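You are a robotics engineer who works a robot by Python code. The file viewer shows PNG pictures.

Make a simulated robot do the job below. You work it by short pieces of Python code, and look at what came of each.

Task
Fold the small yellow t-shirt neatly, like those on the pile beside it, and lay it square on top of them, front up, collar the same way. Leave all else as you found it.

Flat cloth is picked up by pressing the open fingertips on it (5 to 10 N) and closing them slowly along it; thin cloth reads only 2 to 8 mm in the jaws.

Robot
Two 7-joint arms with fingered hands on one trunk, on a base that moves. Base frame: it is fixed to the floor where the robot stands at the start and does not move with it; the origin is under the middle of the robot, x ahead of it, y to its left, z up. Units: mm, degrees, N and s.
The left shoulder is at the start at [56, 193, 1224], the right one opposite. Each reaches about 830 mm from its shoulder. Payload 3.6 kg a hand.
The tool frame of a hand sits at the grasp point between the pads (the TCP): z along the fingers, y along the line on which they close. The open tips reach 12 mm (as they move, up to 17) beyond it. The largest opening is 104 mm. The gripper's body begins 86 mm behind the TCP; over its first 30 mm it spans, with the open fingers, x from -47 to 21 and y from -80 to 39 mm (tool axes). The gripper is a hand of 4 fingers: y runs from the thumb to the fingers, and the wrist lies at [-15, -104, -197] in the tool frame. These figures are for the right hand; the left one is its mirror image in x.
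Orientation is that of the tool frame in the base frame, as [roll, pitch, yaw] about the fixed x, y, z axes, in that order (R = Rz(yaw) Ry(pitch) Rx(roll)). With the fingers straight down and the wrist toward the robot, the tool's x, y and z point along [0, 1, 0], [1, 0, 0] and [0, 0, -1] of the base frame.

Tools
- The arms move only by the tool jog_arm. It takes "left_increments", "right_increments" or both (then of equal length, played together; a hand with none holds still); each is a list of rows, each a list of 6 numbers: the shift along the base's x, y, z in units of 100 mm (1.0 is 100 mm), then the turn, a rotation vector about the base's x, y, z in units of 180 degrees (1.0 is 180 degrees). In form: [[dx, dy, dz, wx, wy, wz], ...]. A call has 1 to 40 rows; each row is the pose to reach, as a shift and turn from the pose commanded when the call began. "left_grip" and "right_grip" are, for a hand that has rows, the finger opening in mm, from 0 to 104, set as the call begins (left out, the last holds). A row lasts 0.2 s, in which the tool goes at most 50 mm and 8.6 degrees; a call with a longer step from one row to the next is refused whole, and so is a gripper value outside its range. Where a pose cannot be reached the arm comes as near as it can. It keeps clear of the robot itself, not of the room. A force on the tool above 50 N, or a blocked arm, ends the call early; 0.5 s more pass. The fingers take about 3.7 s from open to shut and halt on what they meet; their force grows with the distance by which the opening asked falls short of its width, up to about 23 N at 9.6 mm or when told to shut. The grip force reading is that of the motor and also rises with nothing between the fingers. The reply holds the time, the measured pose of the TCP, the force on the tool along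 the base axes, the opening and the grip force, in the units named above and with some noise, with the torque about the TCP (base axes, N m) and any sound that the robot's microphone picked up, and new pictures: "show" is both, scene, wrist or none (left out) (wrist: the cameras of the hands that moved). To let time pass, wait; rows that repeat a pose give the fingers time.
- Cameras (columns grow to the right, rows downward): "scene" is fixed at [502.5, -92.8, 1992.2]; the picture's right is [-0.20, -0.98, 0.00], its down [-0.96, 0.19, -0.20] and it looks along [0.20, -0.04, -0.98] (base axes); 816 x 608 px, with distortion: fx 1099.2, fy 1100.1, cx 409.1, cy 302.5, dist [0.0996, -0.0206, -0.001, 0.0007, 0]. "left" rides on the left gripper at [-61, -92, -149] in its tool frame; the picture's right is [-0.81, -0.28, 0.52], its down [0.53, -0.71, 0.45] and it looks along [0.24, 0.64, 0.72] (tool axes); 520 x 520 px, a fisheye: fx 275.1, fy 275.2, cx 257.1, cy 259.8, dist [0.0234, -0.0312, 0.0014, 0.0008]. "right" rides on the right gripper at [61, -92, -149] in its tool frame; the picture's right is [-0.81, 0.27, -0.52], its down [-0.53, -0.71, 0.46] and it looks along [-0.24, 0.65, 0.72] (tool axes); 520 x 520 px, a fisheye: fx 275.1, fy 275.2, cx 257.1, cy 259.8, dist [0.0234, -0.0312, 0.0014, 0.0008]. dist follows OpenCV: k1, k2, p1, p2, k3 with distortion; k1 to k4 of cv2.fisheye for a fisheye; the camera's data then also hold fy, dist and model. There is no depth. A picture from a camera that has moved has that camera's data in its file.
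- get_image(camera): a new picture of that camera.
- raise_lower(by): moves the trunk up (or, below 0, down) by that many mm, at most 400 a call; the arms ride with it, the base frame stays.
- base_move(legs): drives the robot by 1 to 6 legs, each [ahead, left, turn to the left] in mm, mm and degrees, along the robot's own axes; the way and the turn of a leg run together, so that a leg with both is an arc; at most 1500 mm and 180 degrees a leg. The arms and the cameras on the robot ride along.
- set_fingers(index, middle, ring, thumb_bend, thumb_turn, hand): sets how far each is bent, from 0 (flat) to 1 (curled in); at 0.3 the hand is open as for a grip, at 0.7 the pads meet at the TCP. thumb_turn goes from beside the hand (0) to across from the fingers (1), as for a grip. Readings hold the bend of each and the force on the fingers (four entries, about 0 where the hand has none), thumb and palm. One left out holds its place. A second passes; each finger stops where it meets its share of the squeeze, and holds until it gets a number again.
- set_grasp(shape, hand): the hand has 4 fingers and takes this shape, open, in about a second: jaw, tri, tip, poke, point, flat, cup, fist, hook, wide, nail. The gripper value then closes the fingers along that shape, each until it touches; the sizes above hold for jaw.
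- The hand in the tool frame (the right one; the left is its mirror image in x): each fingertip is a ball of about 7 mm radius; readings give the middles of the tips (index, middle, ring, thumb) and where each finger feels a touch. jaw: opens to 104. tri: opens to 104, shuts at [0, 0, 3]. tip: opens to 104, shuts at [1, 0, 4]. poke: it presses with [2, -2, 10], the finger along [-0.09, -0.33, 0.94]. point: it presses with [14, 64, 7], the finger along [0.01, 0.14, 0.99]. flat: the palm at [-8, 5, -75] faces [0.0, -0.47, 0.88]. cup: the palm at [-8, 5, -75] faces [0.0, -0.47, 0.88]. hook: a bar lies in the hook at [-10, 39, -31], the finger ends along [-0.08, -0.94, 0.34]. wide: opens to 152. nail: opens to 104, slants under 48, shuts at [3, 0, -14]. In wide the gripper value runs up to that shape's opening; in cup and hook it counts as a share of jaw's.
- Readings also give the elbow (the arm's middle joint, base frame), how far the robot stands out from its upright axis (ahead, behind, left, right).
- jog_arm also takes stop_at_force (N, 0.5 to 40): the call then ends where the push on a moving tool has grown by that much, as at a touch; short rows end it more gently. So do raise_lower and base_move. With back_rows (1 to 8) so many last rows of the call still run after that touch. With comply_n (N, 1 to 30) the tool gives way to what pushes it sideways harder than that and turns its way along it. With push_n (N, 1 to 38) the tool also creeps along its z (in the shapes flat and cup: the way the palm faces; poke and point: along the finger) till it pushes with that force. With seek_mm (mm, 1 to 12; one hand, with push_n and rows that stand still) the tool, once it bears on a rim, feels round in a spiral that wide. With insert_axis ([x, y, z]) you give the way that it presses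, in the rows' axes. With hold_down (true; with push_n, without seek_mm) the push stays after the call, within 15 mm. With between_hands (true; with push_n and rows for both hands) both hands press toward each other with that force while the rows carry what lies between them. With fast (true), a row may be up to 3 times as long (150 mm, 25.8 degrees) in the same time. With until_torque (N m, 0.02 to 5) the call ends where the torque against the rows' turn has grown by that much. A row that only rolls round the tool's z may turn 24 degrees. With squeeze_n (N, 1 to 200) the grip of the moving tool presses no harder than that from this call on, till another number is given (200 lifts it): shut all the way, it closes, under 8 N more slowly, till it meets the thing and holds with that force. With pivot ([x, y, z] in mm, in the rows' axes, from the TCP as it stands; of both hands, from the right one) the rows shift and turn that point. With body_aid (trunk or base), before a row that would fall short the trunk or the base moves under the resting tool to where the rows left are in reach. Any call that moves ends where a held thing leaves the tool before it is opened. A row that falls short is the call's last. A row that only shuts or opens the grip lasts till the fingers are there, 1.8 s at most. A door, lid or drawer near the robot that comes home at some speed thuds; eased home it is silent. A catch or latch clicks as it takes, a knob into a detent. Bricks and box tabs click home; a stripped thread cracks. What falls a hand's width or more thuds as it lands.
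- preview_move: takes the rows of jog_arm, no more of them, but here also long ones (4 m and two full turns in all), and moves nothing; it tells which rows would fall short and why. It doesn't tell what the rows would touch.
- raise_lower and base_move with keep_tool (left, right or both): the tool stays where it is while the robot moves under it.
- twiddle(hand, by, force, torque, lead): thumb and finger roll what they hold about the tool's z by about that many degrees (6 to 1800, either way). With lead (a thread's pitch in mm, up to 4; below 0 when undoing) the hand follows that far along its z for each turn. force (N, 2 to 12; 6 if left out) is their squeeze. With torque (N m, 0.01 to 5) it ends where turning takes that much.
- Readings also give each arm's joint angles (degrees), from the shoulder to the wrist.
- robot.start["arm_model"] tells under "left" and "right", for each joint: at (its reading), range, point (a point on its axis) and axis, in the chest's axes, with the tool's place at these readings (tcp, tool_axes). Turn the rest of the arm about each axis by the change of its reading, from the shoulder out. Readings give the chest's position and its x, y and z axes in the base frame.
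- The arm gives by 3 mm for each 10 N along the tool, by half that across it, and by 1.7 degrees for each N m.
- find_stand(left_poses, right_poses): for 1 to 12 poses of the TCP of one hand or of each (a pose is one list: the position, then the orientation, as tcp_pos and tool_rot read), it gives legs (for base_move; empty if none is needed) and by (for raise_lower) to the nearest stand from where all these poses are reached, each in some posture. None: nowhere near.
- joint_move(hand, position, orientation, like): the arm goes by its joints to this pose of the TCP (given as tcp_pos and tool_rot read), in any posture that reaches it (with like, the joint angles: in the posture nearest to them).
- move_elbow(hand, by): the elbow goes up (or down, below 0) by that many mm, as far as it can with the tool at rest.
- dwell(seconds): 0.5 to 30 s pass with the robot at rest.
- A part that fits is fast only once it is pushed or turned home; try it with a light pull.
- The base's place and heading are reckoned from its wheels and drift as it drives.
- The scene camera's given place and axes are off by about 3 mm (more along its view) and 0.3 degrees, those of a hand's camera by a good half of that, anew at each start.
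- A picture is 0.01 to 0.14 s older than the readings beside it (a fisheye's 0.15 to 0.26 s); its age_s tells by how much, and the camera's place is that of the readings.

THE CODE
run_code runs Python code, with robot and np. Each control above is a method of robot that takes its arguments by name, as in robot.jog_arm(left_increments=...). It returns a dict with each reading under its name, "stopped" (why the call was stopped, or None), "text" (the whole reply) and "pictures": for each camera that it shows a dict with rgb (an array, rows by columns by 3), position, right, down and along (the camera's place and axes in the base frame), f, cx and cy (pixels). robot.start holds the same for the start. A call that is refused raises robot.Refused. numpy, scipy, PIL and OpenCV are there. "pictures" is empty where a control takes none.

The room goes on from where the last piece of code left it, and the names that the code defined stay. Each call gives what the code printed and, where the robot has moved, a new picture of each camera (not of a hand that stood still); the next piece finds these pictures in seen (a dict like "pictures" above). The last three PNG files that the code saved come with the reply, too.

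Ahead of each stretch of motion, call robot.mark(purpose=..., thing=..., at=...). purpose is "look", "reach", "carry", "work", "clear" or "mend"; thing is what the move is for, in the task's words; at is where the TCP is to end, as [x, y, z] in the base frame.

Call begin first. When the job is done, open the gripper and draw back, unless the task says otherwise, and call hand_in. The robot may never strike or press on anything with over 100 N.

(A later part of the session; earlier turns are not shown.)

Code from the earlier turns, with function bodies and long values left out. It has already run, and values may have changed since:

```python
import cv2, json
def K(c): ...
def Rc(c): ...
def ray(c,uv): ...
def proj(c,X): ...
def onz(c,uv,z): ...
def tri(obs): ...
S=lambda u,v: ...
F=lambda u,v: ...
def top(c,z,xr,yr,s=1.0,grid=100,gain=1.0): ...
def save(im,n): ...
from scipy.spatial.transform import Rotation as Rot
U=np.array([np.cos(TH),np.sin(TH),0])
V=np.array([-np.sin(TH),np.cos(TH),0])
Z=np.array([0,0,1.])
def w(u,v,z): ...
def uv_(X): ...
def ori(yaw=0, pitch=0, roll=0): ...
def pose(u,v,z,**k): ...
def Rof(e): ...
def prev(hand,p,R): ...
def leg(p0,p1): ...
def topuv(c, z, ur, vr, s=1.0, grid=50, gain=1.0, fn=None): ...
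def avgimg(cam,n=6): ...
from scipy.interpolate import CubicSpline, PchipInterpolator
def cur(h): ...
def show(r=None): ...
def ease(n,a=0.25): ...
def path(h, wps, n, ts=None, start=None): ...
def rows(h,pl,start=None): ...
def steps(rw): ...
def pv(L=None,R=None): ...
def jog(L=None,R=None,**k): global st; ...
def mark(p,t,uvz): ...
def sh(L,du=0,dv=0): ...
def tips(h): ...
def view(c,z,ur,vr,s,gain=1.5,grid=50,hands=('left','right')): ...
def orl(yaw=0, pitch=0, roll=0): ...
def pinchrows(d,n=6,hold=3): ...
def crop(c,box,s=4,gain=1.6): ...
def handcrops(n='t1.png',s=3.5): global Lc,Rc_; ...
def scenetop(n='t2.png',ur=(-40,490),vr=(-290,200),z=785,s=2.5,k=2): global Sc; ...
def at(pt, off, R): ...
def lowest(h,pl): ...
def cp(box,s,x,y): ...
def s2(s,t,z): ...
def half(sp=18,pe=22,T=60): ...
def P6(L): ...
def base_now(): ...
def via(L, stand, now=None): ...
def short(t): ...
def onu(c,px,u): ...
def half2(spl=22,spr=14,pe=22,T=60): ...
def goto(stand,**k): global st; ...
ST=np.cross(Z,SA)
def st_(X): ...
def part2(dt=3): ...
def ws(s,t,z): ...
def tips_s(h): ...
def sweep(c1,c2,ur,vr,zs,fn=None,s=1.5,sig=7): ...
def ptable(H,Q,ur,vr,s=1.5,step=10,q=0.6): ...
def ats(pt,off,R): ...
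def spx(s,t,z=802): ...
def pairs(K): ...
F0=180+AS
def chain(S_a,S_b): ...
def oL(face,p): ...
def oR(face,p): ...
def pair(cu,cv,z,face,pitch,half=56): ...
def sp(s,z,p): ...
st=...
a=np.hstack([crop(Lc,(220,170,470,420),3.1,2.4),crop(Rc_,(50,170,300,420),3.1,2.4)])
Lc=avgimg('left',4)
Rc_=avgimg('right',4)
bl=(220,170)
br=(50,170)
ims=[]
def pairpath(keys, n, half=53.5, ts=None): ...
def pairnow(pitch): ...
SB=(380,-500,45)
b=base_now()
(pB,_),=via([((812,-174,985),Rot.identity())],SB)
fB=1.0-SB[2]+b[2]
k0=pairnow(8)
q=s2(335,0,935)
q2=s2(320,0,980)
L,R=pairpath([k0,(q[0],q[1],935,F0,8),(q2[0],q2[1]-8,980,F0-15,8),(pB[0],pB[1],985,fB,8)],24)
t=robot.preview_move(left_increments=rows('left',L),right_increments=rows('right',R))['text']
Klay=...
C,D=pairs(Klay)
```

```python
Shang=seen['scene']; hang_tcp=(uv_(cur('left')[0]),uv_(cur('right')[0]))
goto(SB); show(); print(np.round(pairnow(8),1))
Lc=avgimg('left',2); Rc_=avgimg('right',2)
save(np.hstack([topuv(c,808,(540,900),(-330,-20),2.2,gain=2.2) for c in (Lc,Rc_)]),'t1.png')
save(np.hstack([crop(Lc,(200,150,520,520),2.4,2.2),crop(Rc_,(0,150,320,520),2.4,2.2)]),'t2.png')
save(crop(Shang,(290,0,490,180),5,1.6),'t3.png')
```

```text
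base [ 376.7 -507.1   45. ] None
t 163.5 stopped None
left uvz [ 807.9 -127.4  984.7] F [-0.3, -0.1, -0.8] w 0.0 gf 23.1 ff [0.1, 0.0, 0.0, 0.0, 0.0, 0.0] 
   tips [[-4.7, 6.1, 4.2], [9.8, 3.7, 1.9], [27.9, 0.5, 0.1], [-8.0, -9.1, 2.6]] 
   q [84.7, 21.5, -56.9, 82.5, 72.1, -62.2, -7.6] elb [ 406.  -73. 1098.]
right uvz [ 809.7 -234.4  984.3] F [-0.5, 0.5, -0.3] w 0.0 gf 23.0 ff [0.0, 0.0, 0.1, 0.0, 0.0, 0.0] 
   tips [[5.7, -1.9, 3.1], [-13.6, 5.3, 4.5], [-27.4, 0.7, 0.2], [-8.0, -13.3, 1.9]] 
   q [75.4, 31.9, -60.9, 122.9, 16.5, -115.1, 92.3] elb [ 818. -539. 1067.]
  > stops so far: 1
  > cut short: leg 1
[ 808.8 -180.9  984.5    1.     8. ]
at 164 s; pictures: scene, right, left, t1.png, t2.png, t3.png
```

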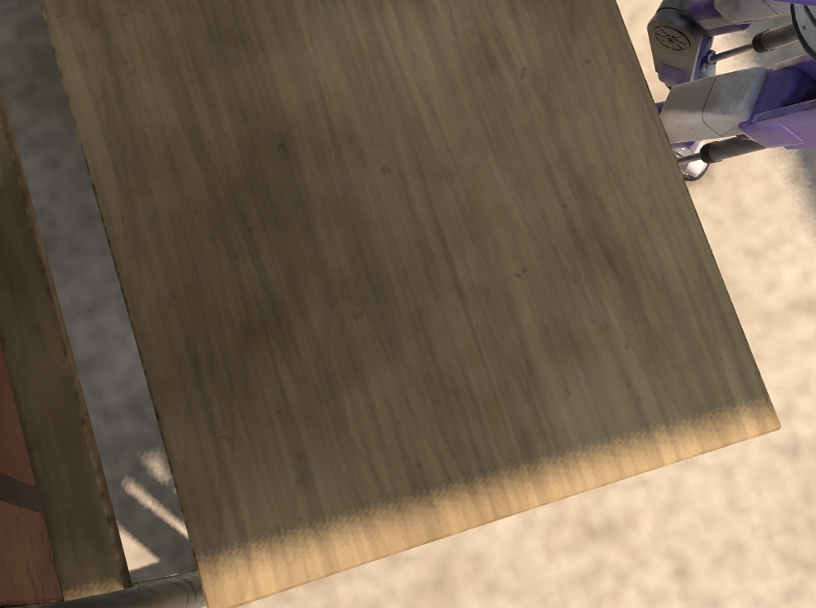

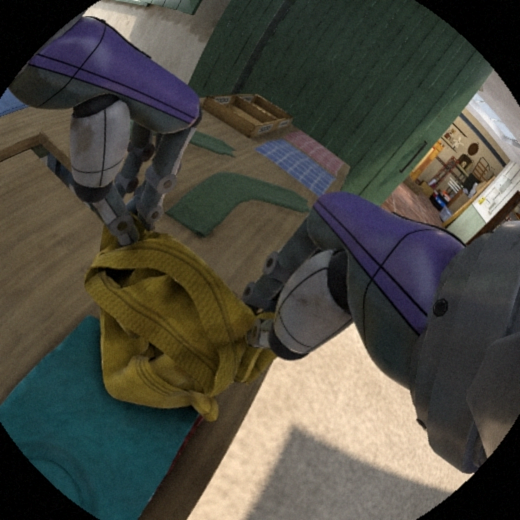

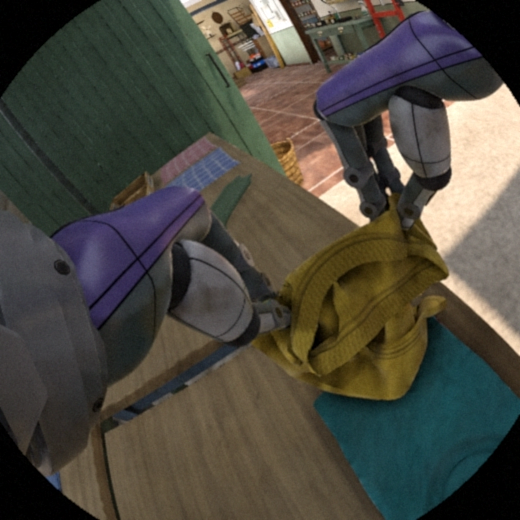

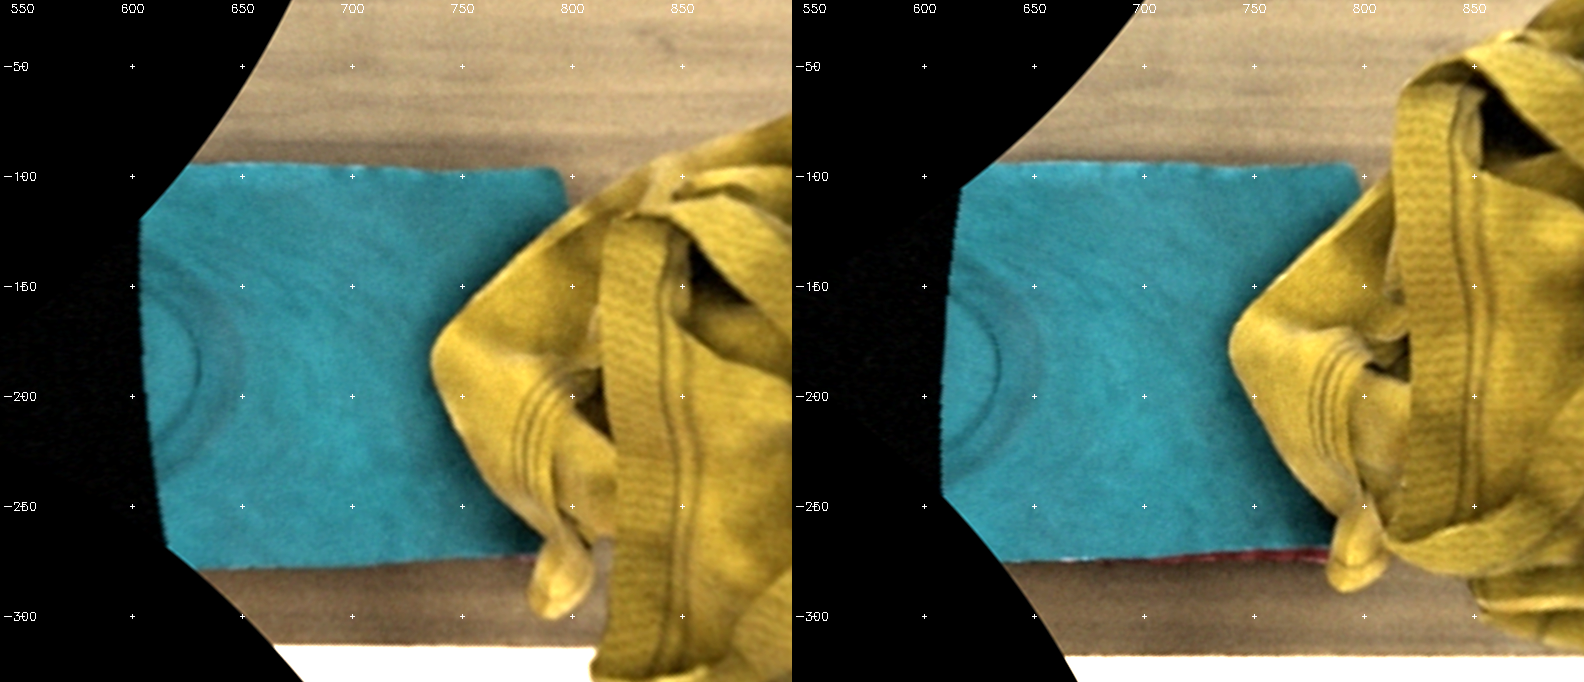

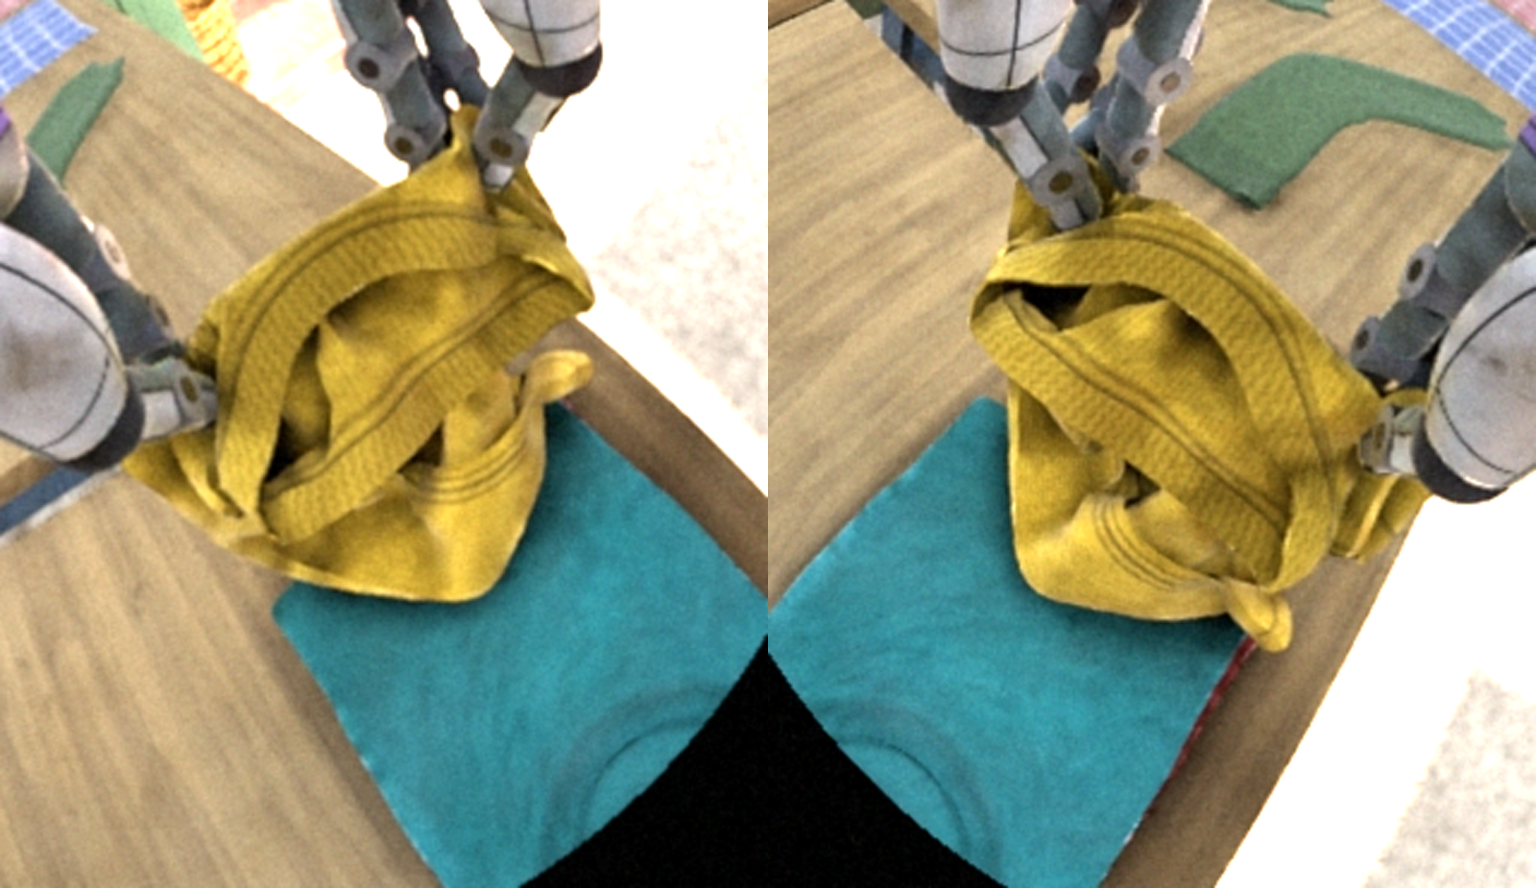

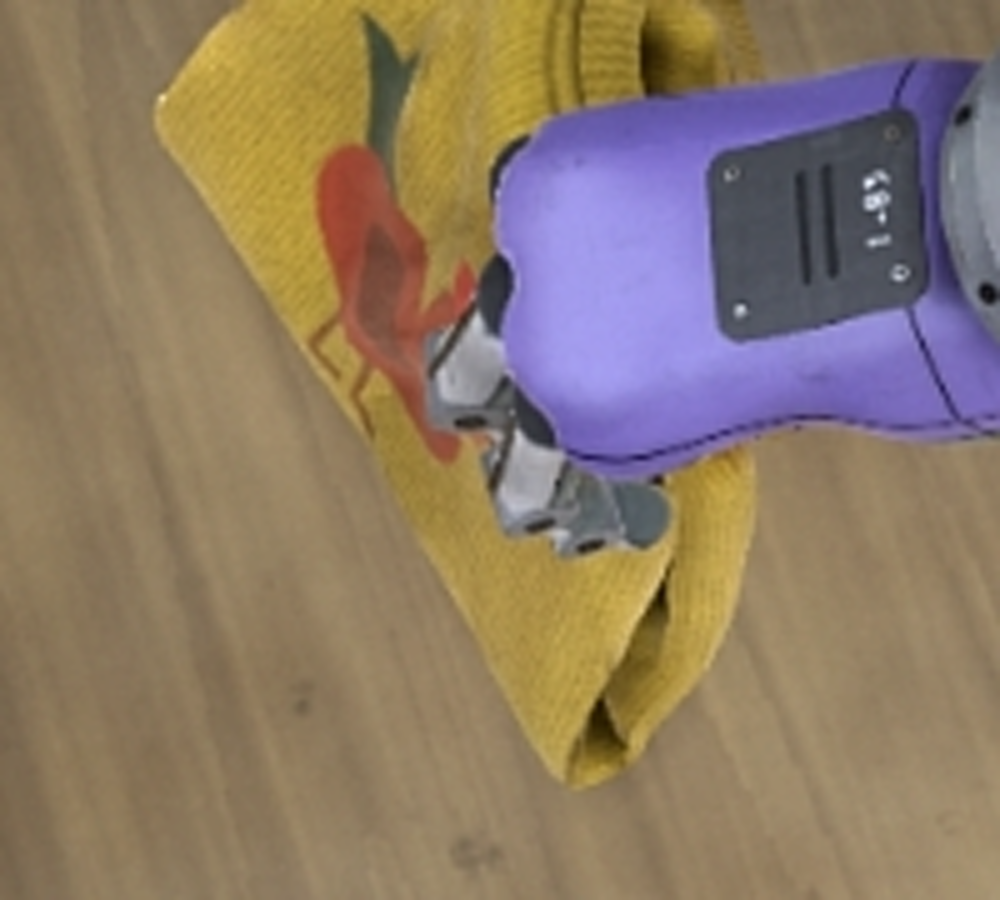

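```python
Lc=avgimg('left',3); Rc_=avgimg('right',3)
bl=(230,190); br=(60,200)
save(np.hstack([crop(Lc,(230,190,470,430),3.4,2.0),crop(Rc_,(60,200,300,440),3.4,2.0)]),'t2.png')
save(np.hstack([topuv(c,830,(700,900),(-330,-60),3.6,gain=2.0,grid=20) for c in (Lc,Rc_)]),'t1.png')
H,Q=sweep(Lc,Rc_,(720,860),(-300,-90),np.arange(790,990,2.0)); ptable(H,Q,(720,860),(-300,-90),q=0.55)
```

```text
730  740  750  760  770  780  790  800  810  820  830  840  850
-100  820  820  958  958  958  958  958    .    .    .    .    .    .
-110  944  944    .    .    .    .  836    .    .    .    .    .    .
-120    .    .    .  824  830  830  842    .    .  790  898    .    .
-130  822    .  834  828  830  830  848  846  818  800    .    .    .
-140    .  826  828  828  830  832  848  842  830    .    .    .    .
-150  824  826  826  828  828  876  870  858    .    .    .    .    .
-160  822  826  826  828    .    .  988    .    .    .    .    .    .
-170  820  822  826  850  858  986  988  988  988    .    .    .    .
-180    .    .  858  852  858  986  986  986  988  984  976  966    .
-190  868  864    .  868  880  978  986  980  988  986  978    .    .
-200  866  868  864  954  882  986  986    .    .    .    .    .    .
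-210  868  870  868    .  978  984  942    .    .    .    .    .    .
-220  878  870  866    .    .    .  922    .    .    .    .    .    .
-230    .  866  862  856    .    .    .  898    .    .    .    .    .
-240    .    .  858  854  852  976    .    .    .    .    .    .    .
-250    .    .    .  852  850  848    .    .    .    .    .  962    .
-260  828  826  828  832    .  842    .  946    .    .    .    .    .
-270  826    .  826    .    .  830  850    .    .    .    .    .    .
-280    .    .    .    .    .    .    .    .    .    .    .    .    .
-290    .    .    .    .    .    .  924  866  864    .    .    .    .
at 167 s; pictures: t2.png, t1.png
```

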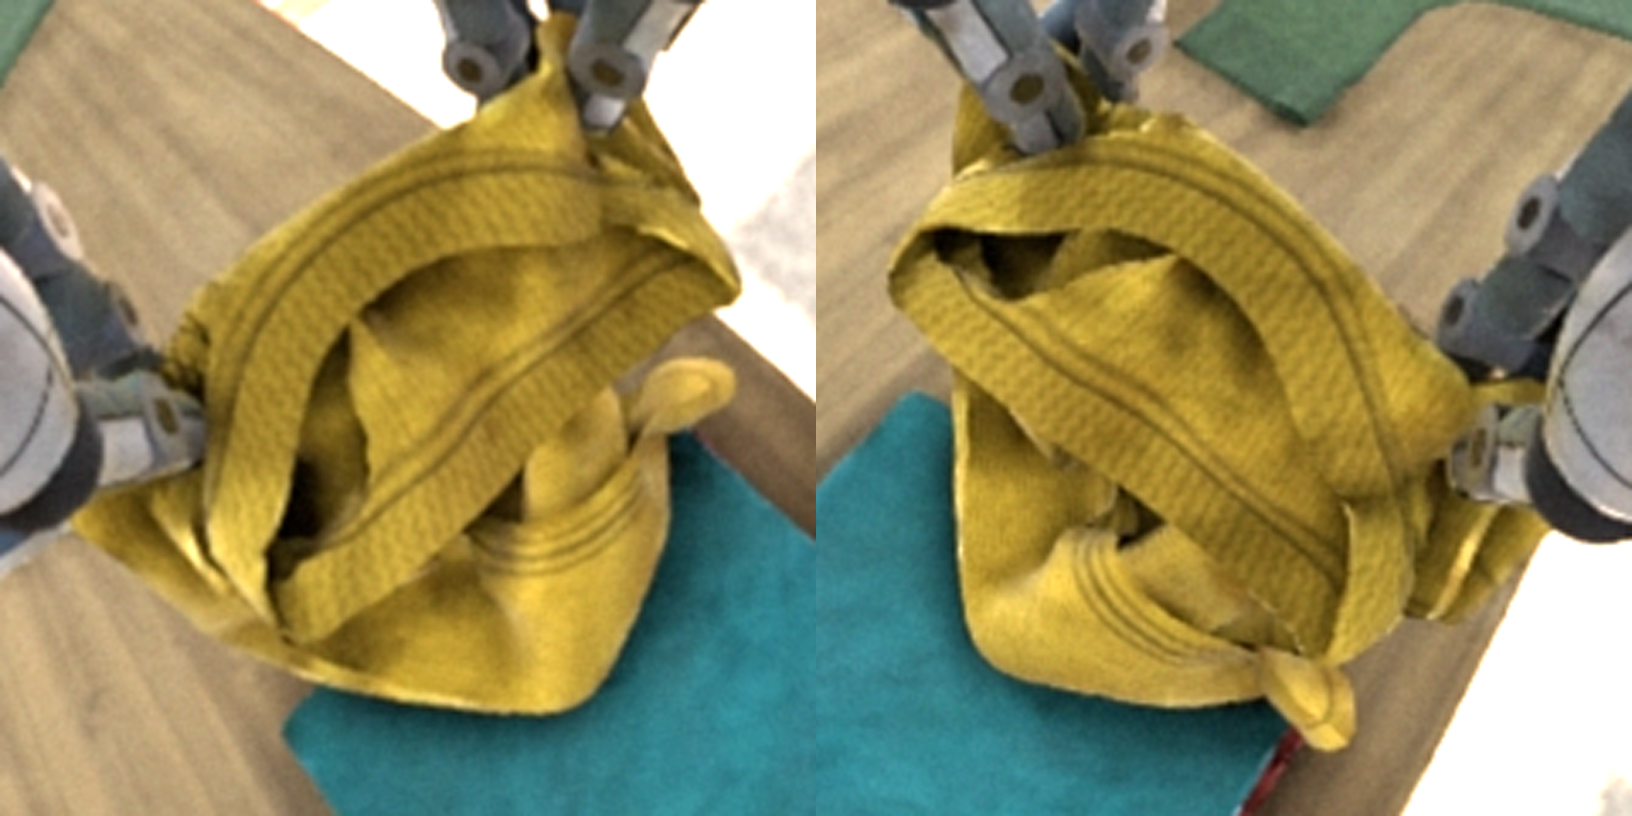

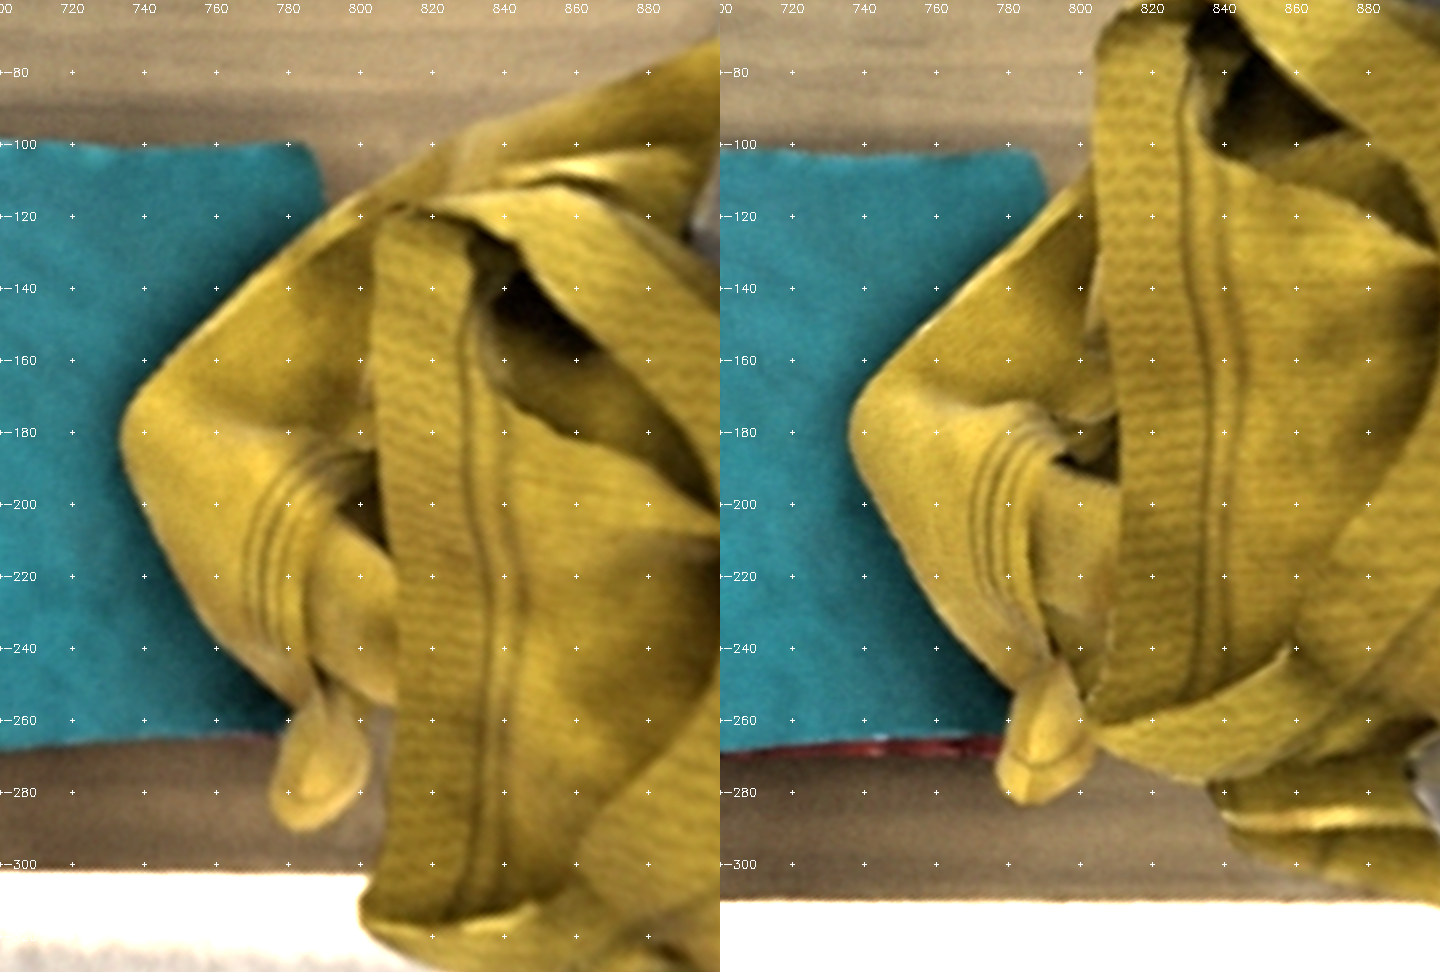

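```python
k0=pairnow(8)
mark('look','yellow t-shirt, the half that slipped',(k0[0],k0[1]+53,k0[2]))
L,R=pairpath([k0,(k0[0],k0[1],k0[2],k0[3],50)],8,ts=[0,1])
print(steps(rows('left',L)),steps(rows('right',R)))
t=robot.preview_move(left_increments=rows('left',L),right_increments=rows('right',R))['text']; print(t[:300]); assert t.startswith('every')
jog(L,R); show()
Lc=avgimg('left',2); Rc_=avgimg('right',2)
def look(c,target,fov=60,n=760,gain=2.0):
    # upright pinhole view toward a point
    f=(n/2)/np.tan(np.radians(fov/2)); z=np.asarray(target,float)-c['position']; z/=np.linalg.norm(z)
    x=np.cross(z,Z); x/=np.linalg.norm(x); y=np.cross(z,x)
    a,b=np.meshgrid((np.arange(n)-n/2)/f,(np.arange(n)-n/2)/f)
    X=c['position']+100*(z+a[...,None]*x+b[...,None]*y)
    uv=proj(c,X.reshape(-1,3)).astype(np.float32)
    im=cv2.remap(np.ascontiguousarray(c['rgb']),uv[:,0].reshape(n,n),uv[:,1].reshape(n,n),cv2.INTER_CUBIC)
    return np.clip(im*float(gain),0,255).astype(np.uint8)
save(np.hstack([look(c,w(800,-180,885),75) for c in (Lc,Rc_)]),'t1.png')
```

```text
(np.float64(0.2), np.float64(6.4)) (np.float64(0.2), np.float64(6.4))
every row is in reach
left fingertips at the last pose, as now bent (base frame): [[1425.0, -226.0, 986.0], [1424.0, -211.0, 986.0], [1423.0, -192.0, 983.0], [1412.0, -228.0, 976.0]]
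right fingertips at the last pose, as now bent (base frame): [[1430.0, -320.0, 982.0], [1443.0, -336.0, 984.0], [1442
t 169.6 stopped None
left uvz [ 807.6 -127.2  984.4] F [0.1, 0.3, -0.4] w 0.0 gf 23.0 ff [0.1, 0.0, 0.1, 0.1, 0.1, 0.1] 
   tips [[-5.8, 6.6, 5.3], [9.8, 3.7, 1.9], [27.9, 0.5, 0.1], [-8.1, -8.9, 3.4]] 
   q [55.9, 23.8, -36.5, 88.1, 102.2, -32.8, -58.4] elb [ 327. -126.  991.]
right uvz [ 810.2 -234.3  985.6] F [0.0, -0.2, -0.8] w 0.0 gf 22.9 ff [0.1, 0.0, 0.0, 0.0, 0.0, 0.1] 
   tips [[5.7, -1.9, 3.1], [-14.4, 5.3, 6.8], [-27.4, 0.7, 0.2], [-8.4, -12.0, 1.7]] 
   q [128.4, -1.4, -146.6, 121.0, 40.7, -115.0, 168.1] elb [ 753. -367. 1284.]
  > left joints allow a turn about the tool's z of: [150.0, -10.0]
  > right joints allow a turn about the tool's z of: [0.0, -340.0]
  > stops so far: 1
at 170 s; pictures: scene, right, left, t1.png
```

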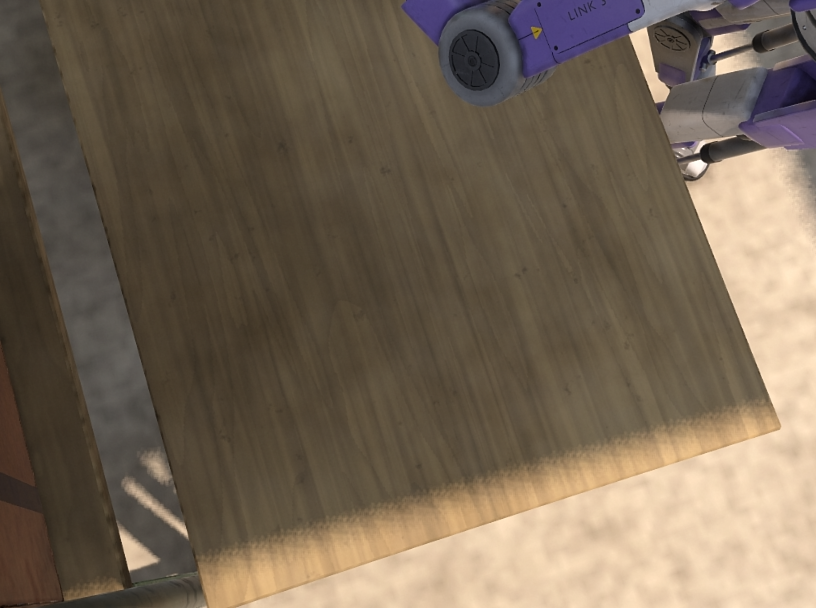

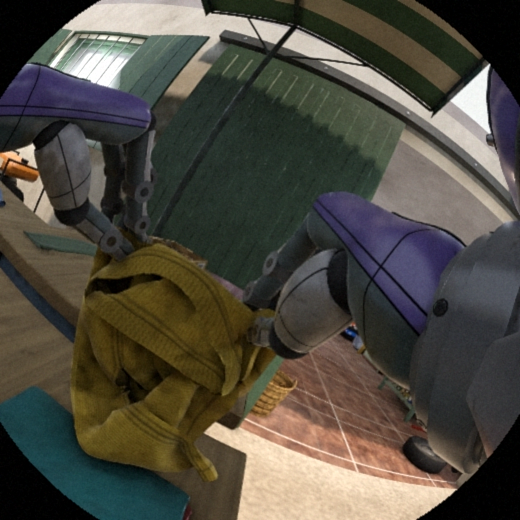

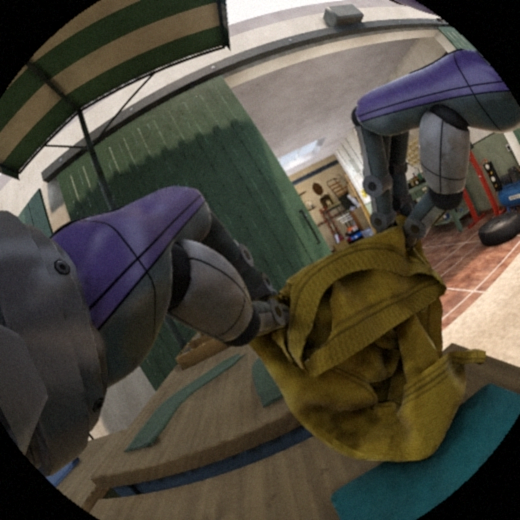

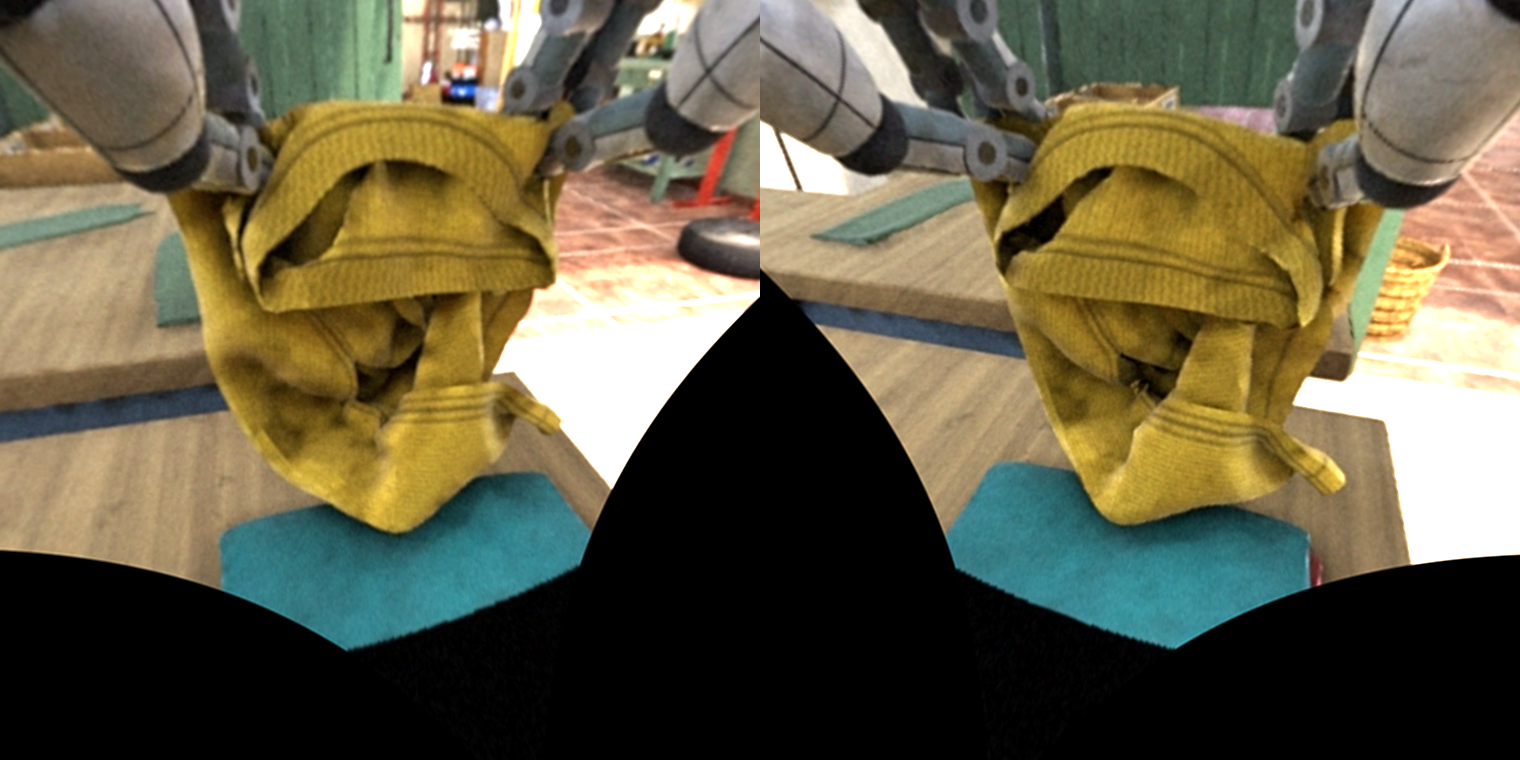

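```python
SC=(215,-475,75)
def dl(d,l=0,S=None):
    S=S or SC; a=np.radians(S[2]); return (S[0]+d*np.cos(a)-l*np.sin(a),S[1]+d*np.sin(a)+l*np.cos(a))
b=base_now(); k0=pairnow(50)
q=dl(450,0,b); m=((k0[0]+q[0])/2,(k0[1]+q[1])/2)
L,R=pairpath([k0,(k0[0]-10,k0[1]+8,1005,k0[3]+8,36),(q[0],q[1],1010,b[2],5)],14)
print(steps(rows('left',L)),steps(rows('right',R)),q)
t=robot.preview_move(left_increments=rows('left',L),right_increments=rows('right',R))['text']; print(t[:300])
Kd=[(*dl(450),1010,75,5),(*dl(470),940,75,0),(*dl(540),880,75,-10),(*dl(610),812,75,-20)]
C,D=pairs(Kd)
Ls=[(tuple(uv_(p)),r) for p,r in L[::2]]; Rs=[(tuple(uv_(p)),r) for p,r in R[::2]]
print(short(pv(Ls+via(C,SC),Rs+via(D,SC))))
```

```text
(np.float64(17.2), np.float64(6.7)) (np.float64(10.8), np.float64(6.7)) (np.float64(695.1065893191732), np.float64(-189.1754737357532))
every row is in reach
left fingertips at the last pose, as now bent (base frame): [[1280.0, -260.0, 1006.0], [1268.0, -250.0, 1008.0], [1254.0, -238.0, 1007.0], [1269.0, -272.0, 1007.0]]
right fingertips at the last pose, as now bent (base frame): [[1348.0, -325.0, 1007.0], [1368.0, -328.0, 1002.0],
every row is in reach
at 173 s; pictures: scene
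```

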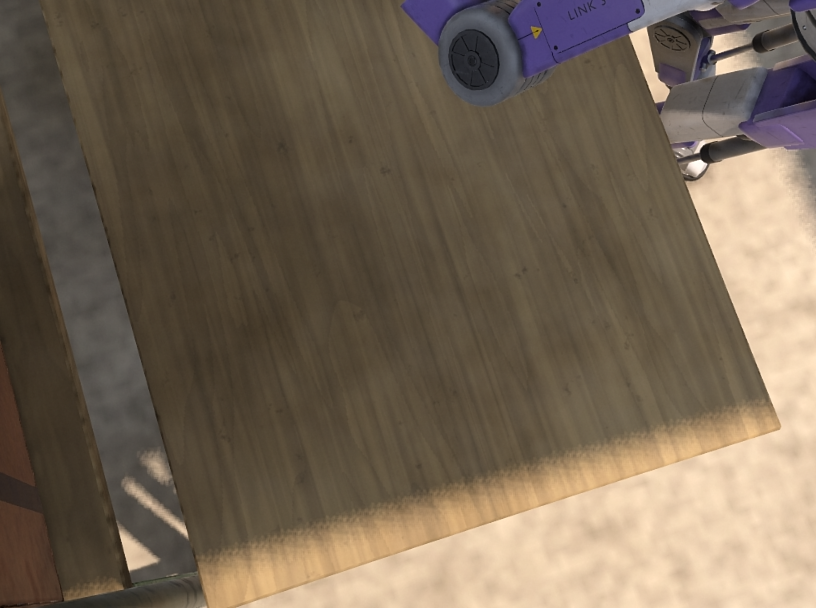

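```python
mark('mend','yellow t-shirt, slipped hem corner',(*dl(610,53),812))
jog(L,R); print(st['stopped'],st['right_joint angles'],uv_(st['right_elbow']).round())
goto(SC); show(); print(np.round(pairnow(5),1))
```

```text
None [137.0, 39.1, -124.2, 133.0, 43.9, -58.1, 102.9] [ 850. -557. 1318.]
base [ 218.6 -473.8   75.2] None
t 178.8 stopped None
left uvz [ 283.   -28.5 1010.1] F [0.0, 0.1, -0.3] w 0.0 gf 23.6 ff [0.0, 0.0, 0.0, 0.0, 0.1, 0.0] 
   tips [[-6.6, 7.5, 5.4], [9.5, 4.9, 1.9], [27.9, 0.5, 0.1], [-5.4, -9.5, 3.6]] 
   q [65.0, 32.0, -44.1, 132.2, 32.8, -97.0, 52.1] elb [ -48. -140. 1038.]
right uvz [ 385.1  -55.7 1009.5] F [-0.2, -0.4, -0.3] w 0.0 gf 23.2 ff [0.0, 0.1, 0.0, 0.1, 0.0, 0.0] 
   tips [[7.6, -1.6, 2.8], [-13.9, 4.0, 5.5], [-26.6, 0.3, -0.2], [-6.2, -12.5, 2.1]] 
   q [136.9, 39.4, -124.1, 133.0, 43.8, -58.0, 103.0] elb [ 650. -285. 1318.]
  > stops so far: 1
[ 334.1  -42.1 1009.8   75.1    5. ]
at 179 s; pictures: scene, right, left
```

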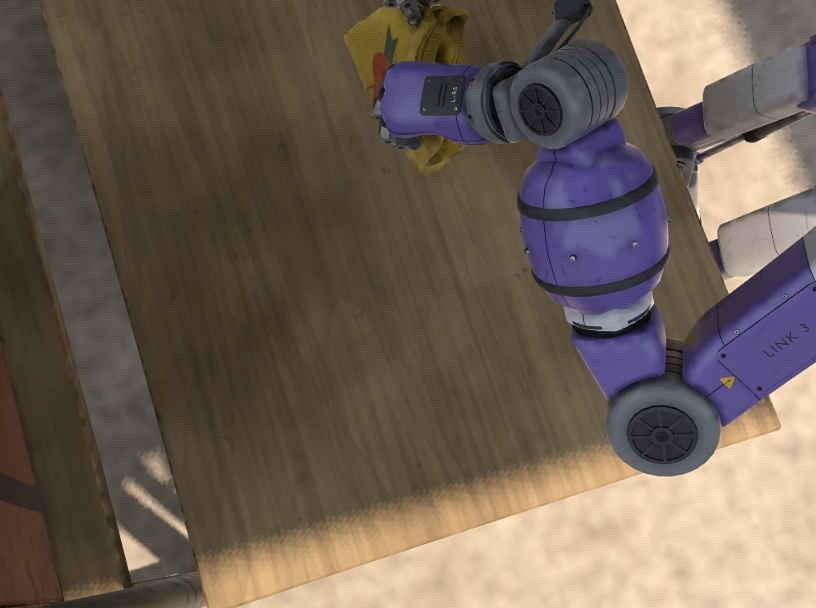

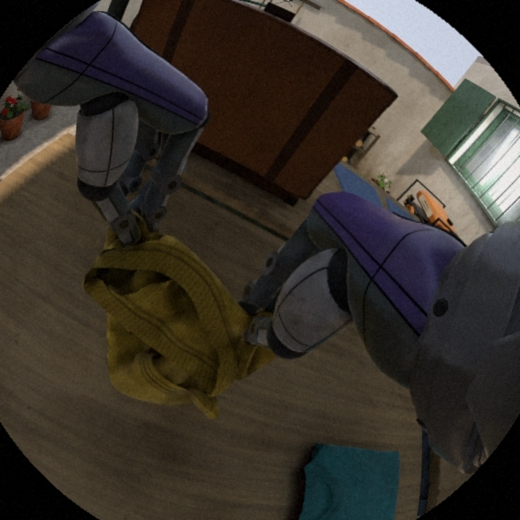

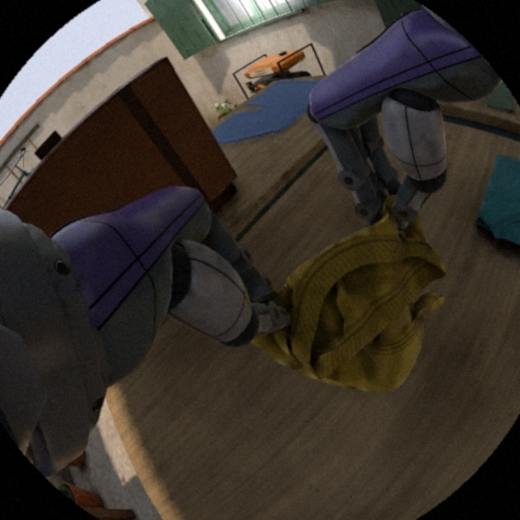

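```python
SC=base_now(); FC=SC[2]
k0=pairnow(5)
L,R=pairpath([k0,(*dl(445),940,FC,2),(*dl(490),895,FC,-4),(*dl(560),848,FC,-12),(*dl(615),815,FC,-18)],18)
print(steps(rows('left',L)),steps(rows('right',R)))
t=robot.preview_move(left_increments=rows('left',L),right_increments=rows('right',R))['text']; print(t[:100]); assert t.startswith('every')
jog(L,R); show()
# work frame: x to the robot's right, y ahead
DA=np.cos(np.radians(FC))*U+np.sin(np.radians(FC))*V; DR=np.cross(DA,Z); DO=w(SC[0],SC[1],0)
def wc(x,y,z): return DO+x*DR+y*DA+z*Z
def c_(X): X=np.asarray(X)-DO; return np.stack([X@DR,X@DA,X@Z],-1)
def c2(x,y,z): return tuple(uv_(wc(x,y,z)))
def tips_c(h):
    p,R=cur(h); return c_(p+R.apply(np.array(st[h+'_fingertips'])))
Lc=avgimg('left',2); Rc_=avgimg('right',2); Sc=avgimg('scene',2)
save(np.hstack([topuv(c,795,(-150,170),(370,720),2.4,gain=1.9,fn=wc) for c in (Lc,Rc_)]),'t1.png')
save(topuv(Sc,795,(-200,200),(330,750),2.4,gain=1.5,fn=wc),'t2.png')
```

```text
(np.float64(21.8), np.float64(2.0)) (np.float64(21.8), np.float64(2.0))
every row is in reach
left fingertips at the last pose, as now bent (base frame): [[916.0, -9.0, 809
t 187.1 stopped None
left uvz [323.  134.5 815.2] F [0.1, -0.3, -0.1] w 0.0 gf 23.0 ff [0.0, 0.0, 0.0, 0.1, 0.0, 0.0] 
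   tips [[-6.6, 7.5, 5.4], [9.5, 4.9, 1.9], [27.9, 0.5, 0.1], [-5.4, -9.5, 3.6]] 
   q [77.8, 7.3, -49.1, 46.9, 42.1, -68.3, 17.2] elb [  94. -109. 1064.]
right uvz [427.2 107.6 815.6] F [-0.8, -0.5, 0.7] w 0.0 gf 22.7 ff [0.0, 0.1, 0.0, 0.0, 0.0, 0.0] 
   tips [[6.0, -1.3, 3.3], [-13.9, 4.0, 5.5], [-26.6, 0.3, -0.2], [-6.2, -12.5, 2.1]] 
   q [102.3, 11.6, -115.1, 48.5, 94.8, -43.7, 31.9] elb [ 528. -186. 1158.]
  > left joints allow a turn about the tool's z of: [30.0, -30.0]
  > right joints allow a turn about the tool's z of: [30.0, -30.0]
  > stops so far: 1
at 187 s; pictures: scene, right, left, t1.png, t2.png
```

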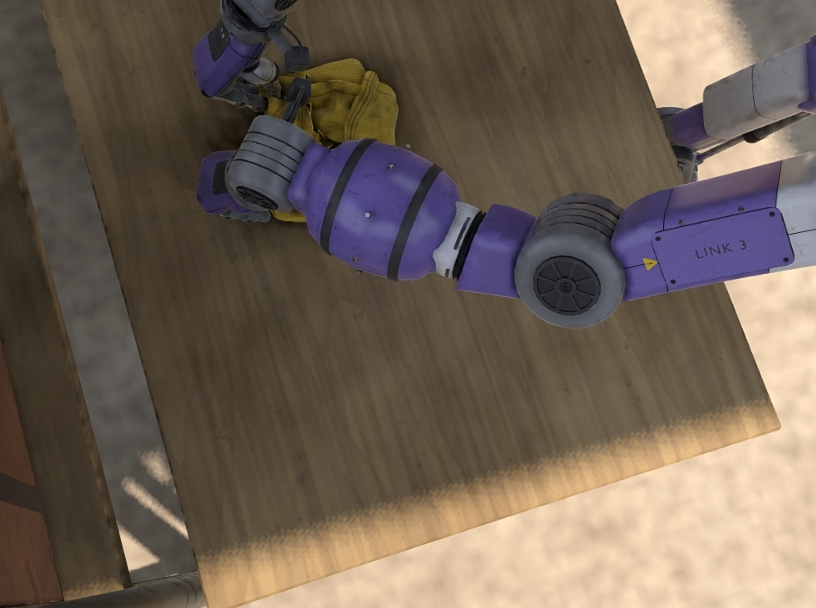

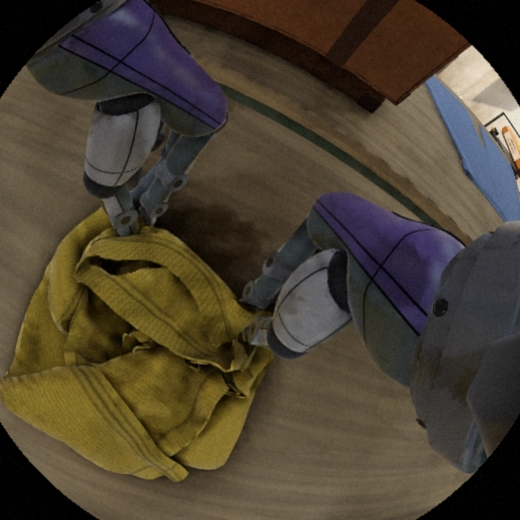

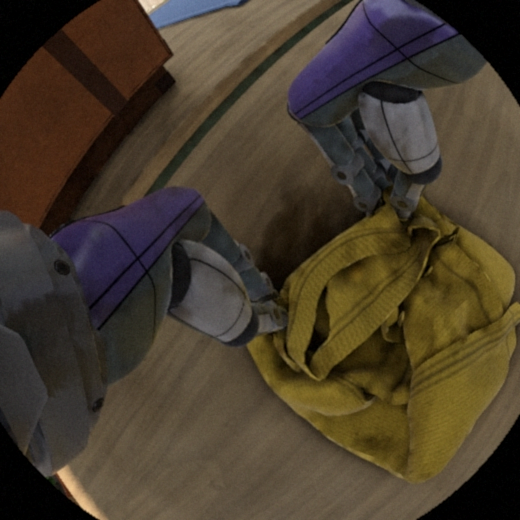

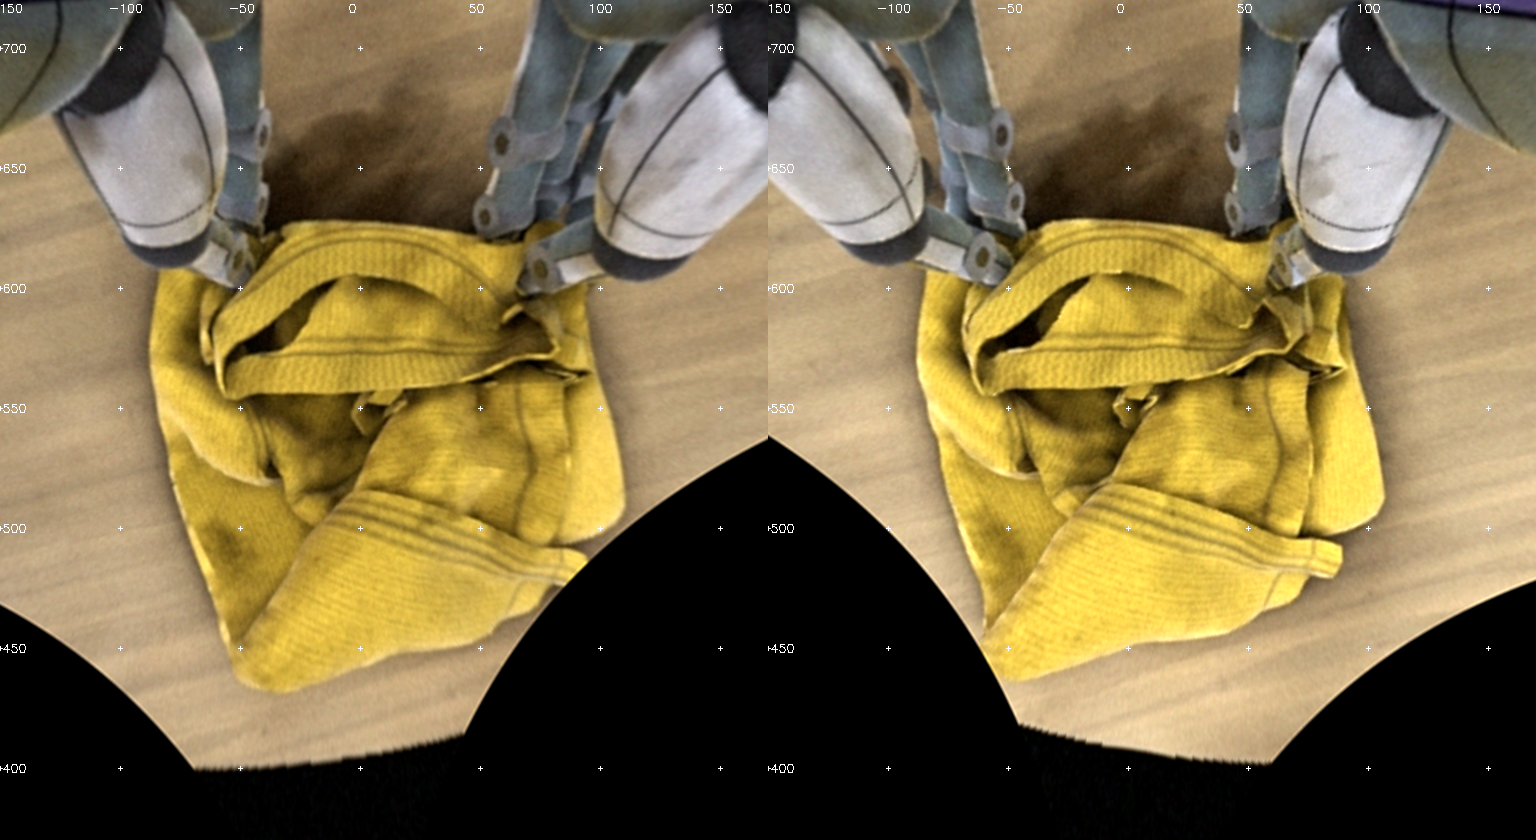

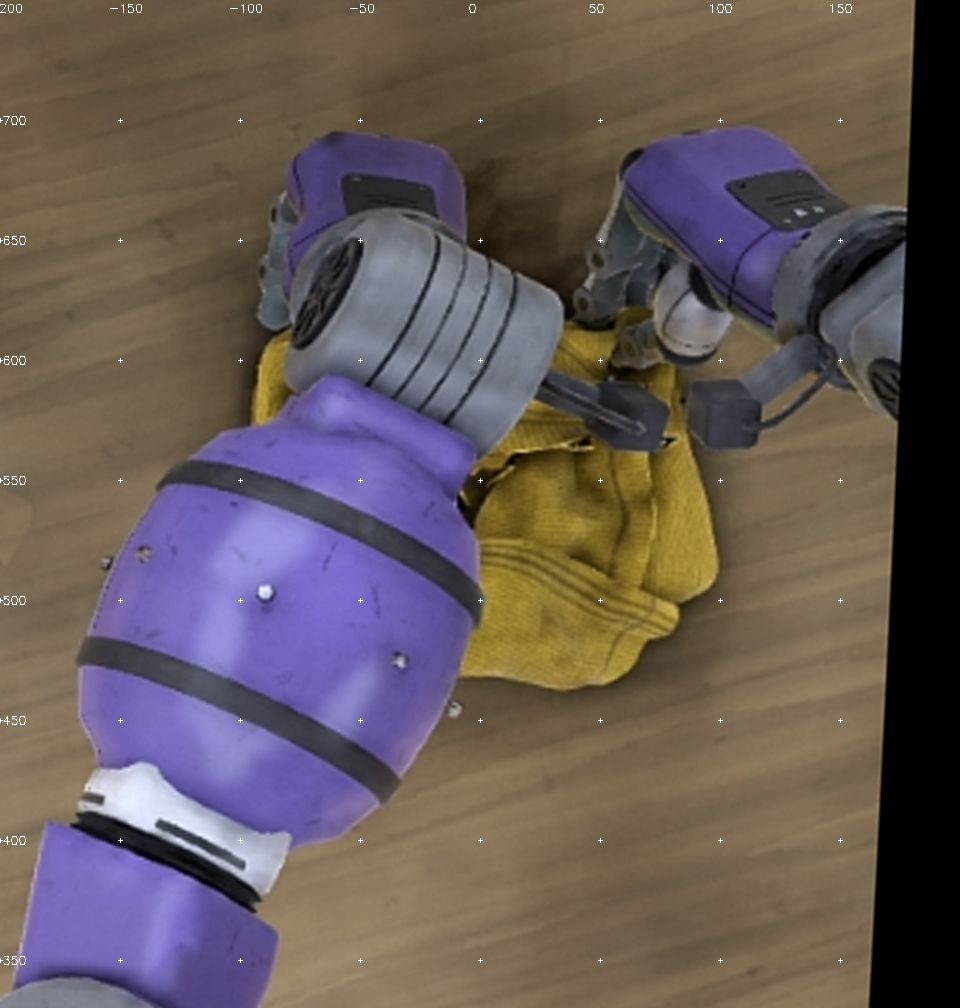

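```python
Lc=avgimg('left',5); Rc_=avgimg('right',5)
save(np.hstack([topuv(c,808,(-20,130),(440,630),5,gain=1.9,fn=wc,grid=20) for c in (Lc,Rc_)]),'t1.png')
H,Q=sweep(Lc,Rc_,(-100,120),(430,620),np.arange(780,850,1.0),fn=wc,sig=5); ptable(H,Q,(-100,120),(430,620),q=0.7)
print(tips_c('left').round(),tips_c('right').round())
```

```text
-90  -80  -70  -60  -50  -40  -30  -20  -10    0   10   20   30   40   50   60   70   80   90  100  110
 610    .    .    .    .    .    .    .  829  830  790  789  820  818  844  803    .    .    .    .    .    .
 600  795  797    .    .    .    .  826  833  828  808  792  811  816  826    .    .    .    .    .    .  848
 590  797  799  805    .    .  826  832  831  830    .  796  817    .    .    .    .    .  816    .  847  839
 580  796  799  805    .    .  834    .  832    .    .    .    .    .    .    .    .    .    .    .  840  830
 570  798  801  802    .    .    .    .    .    .    .    .    .    .  846    .    .    .    .    .  844  835
 560  795  794  806    .    .    .    .    .    .    .    .    .    .    .    .    .    .    .  811  808    .
 550  790  790  793    .    .  786    .    .    .    .    .  827    .  813    .  834  832    .  810  810    .
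 540  787  787  789    .    .    .  819    .    .  821  820    .    .    .    .  821    .    .  810  809    .
 530  783  784  786    .    .    .  814    .    .    .    .    .    .    .  831    .    .    .  812  810  806
 520  784  785  782  783    .    .    .    .    .    .    .  803    .    .    .    .    .    .  811  808    .
 510  780  780    .    .    .    .    .    .    .    .  785  793  795    .    .    .    .    .    .    .    .
 500    .  784  788    .    .    .    .    .  797  804  801  801  798  801  800  849    .    .    .    .    .
 490    .  784  787    .    .    .    .    .    .    .  796  793  789  787  801  844    .  820    .    .    .
 480    .    .  786  789    .    .    .    .    .    .    .    .    .    .    .    .    .    .    .    .    .
 470    .    .  781    .    .    .    .    .    .    .  848    .    .    .    .    .    .    .    .    .    .
 460    .    .    .    .    .    .    .    .    .  845  838  833    .    .    .    .    .    .    .    .    .
 450    .    .    .    .    .    .    .    .    .  831  828    .    .    .    .    .    .    .    .    .    .
 440    .    .    .    .    .    .    .    .    .    .  827    .    .    .    .    .    .    .    .    .    .
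[[-46. 619. 808.]
 [-63. 621. 811.]
 [-82. 621. 812.]
 [-51. 604. 815.]] [[ 47. 612. 813.]
 [ 66. 620. 808.]
 [ 79. 620. 813.]
 [ 61. 604. 817.]]
at 187 s; pictures: t1.png
```

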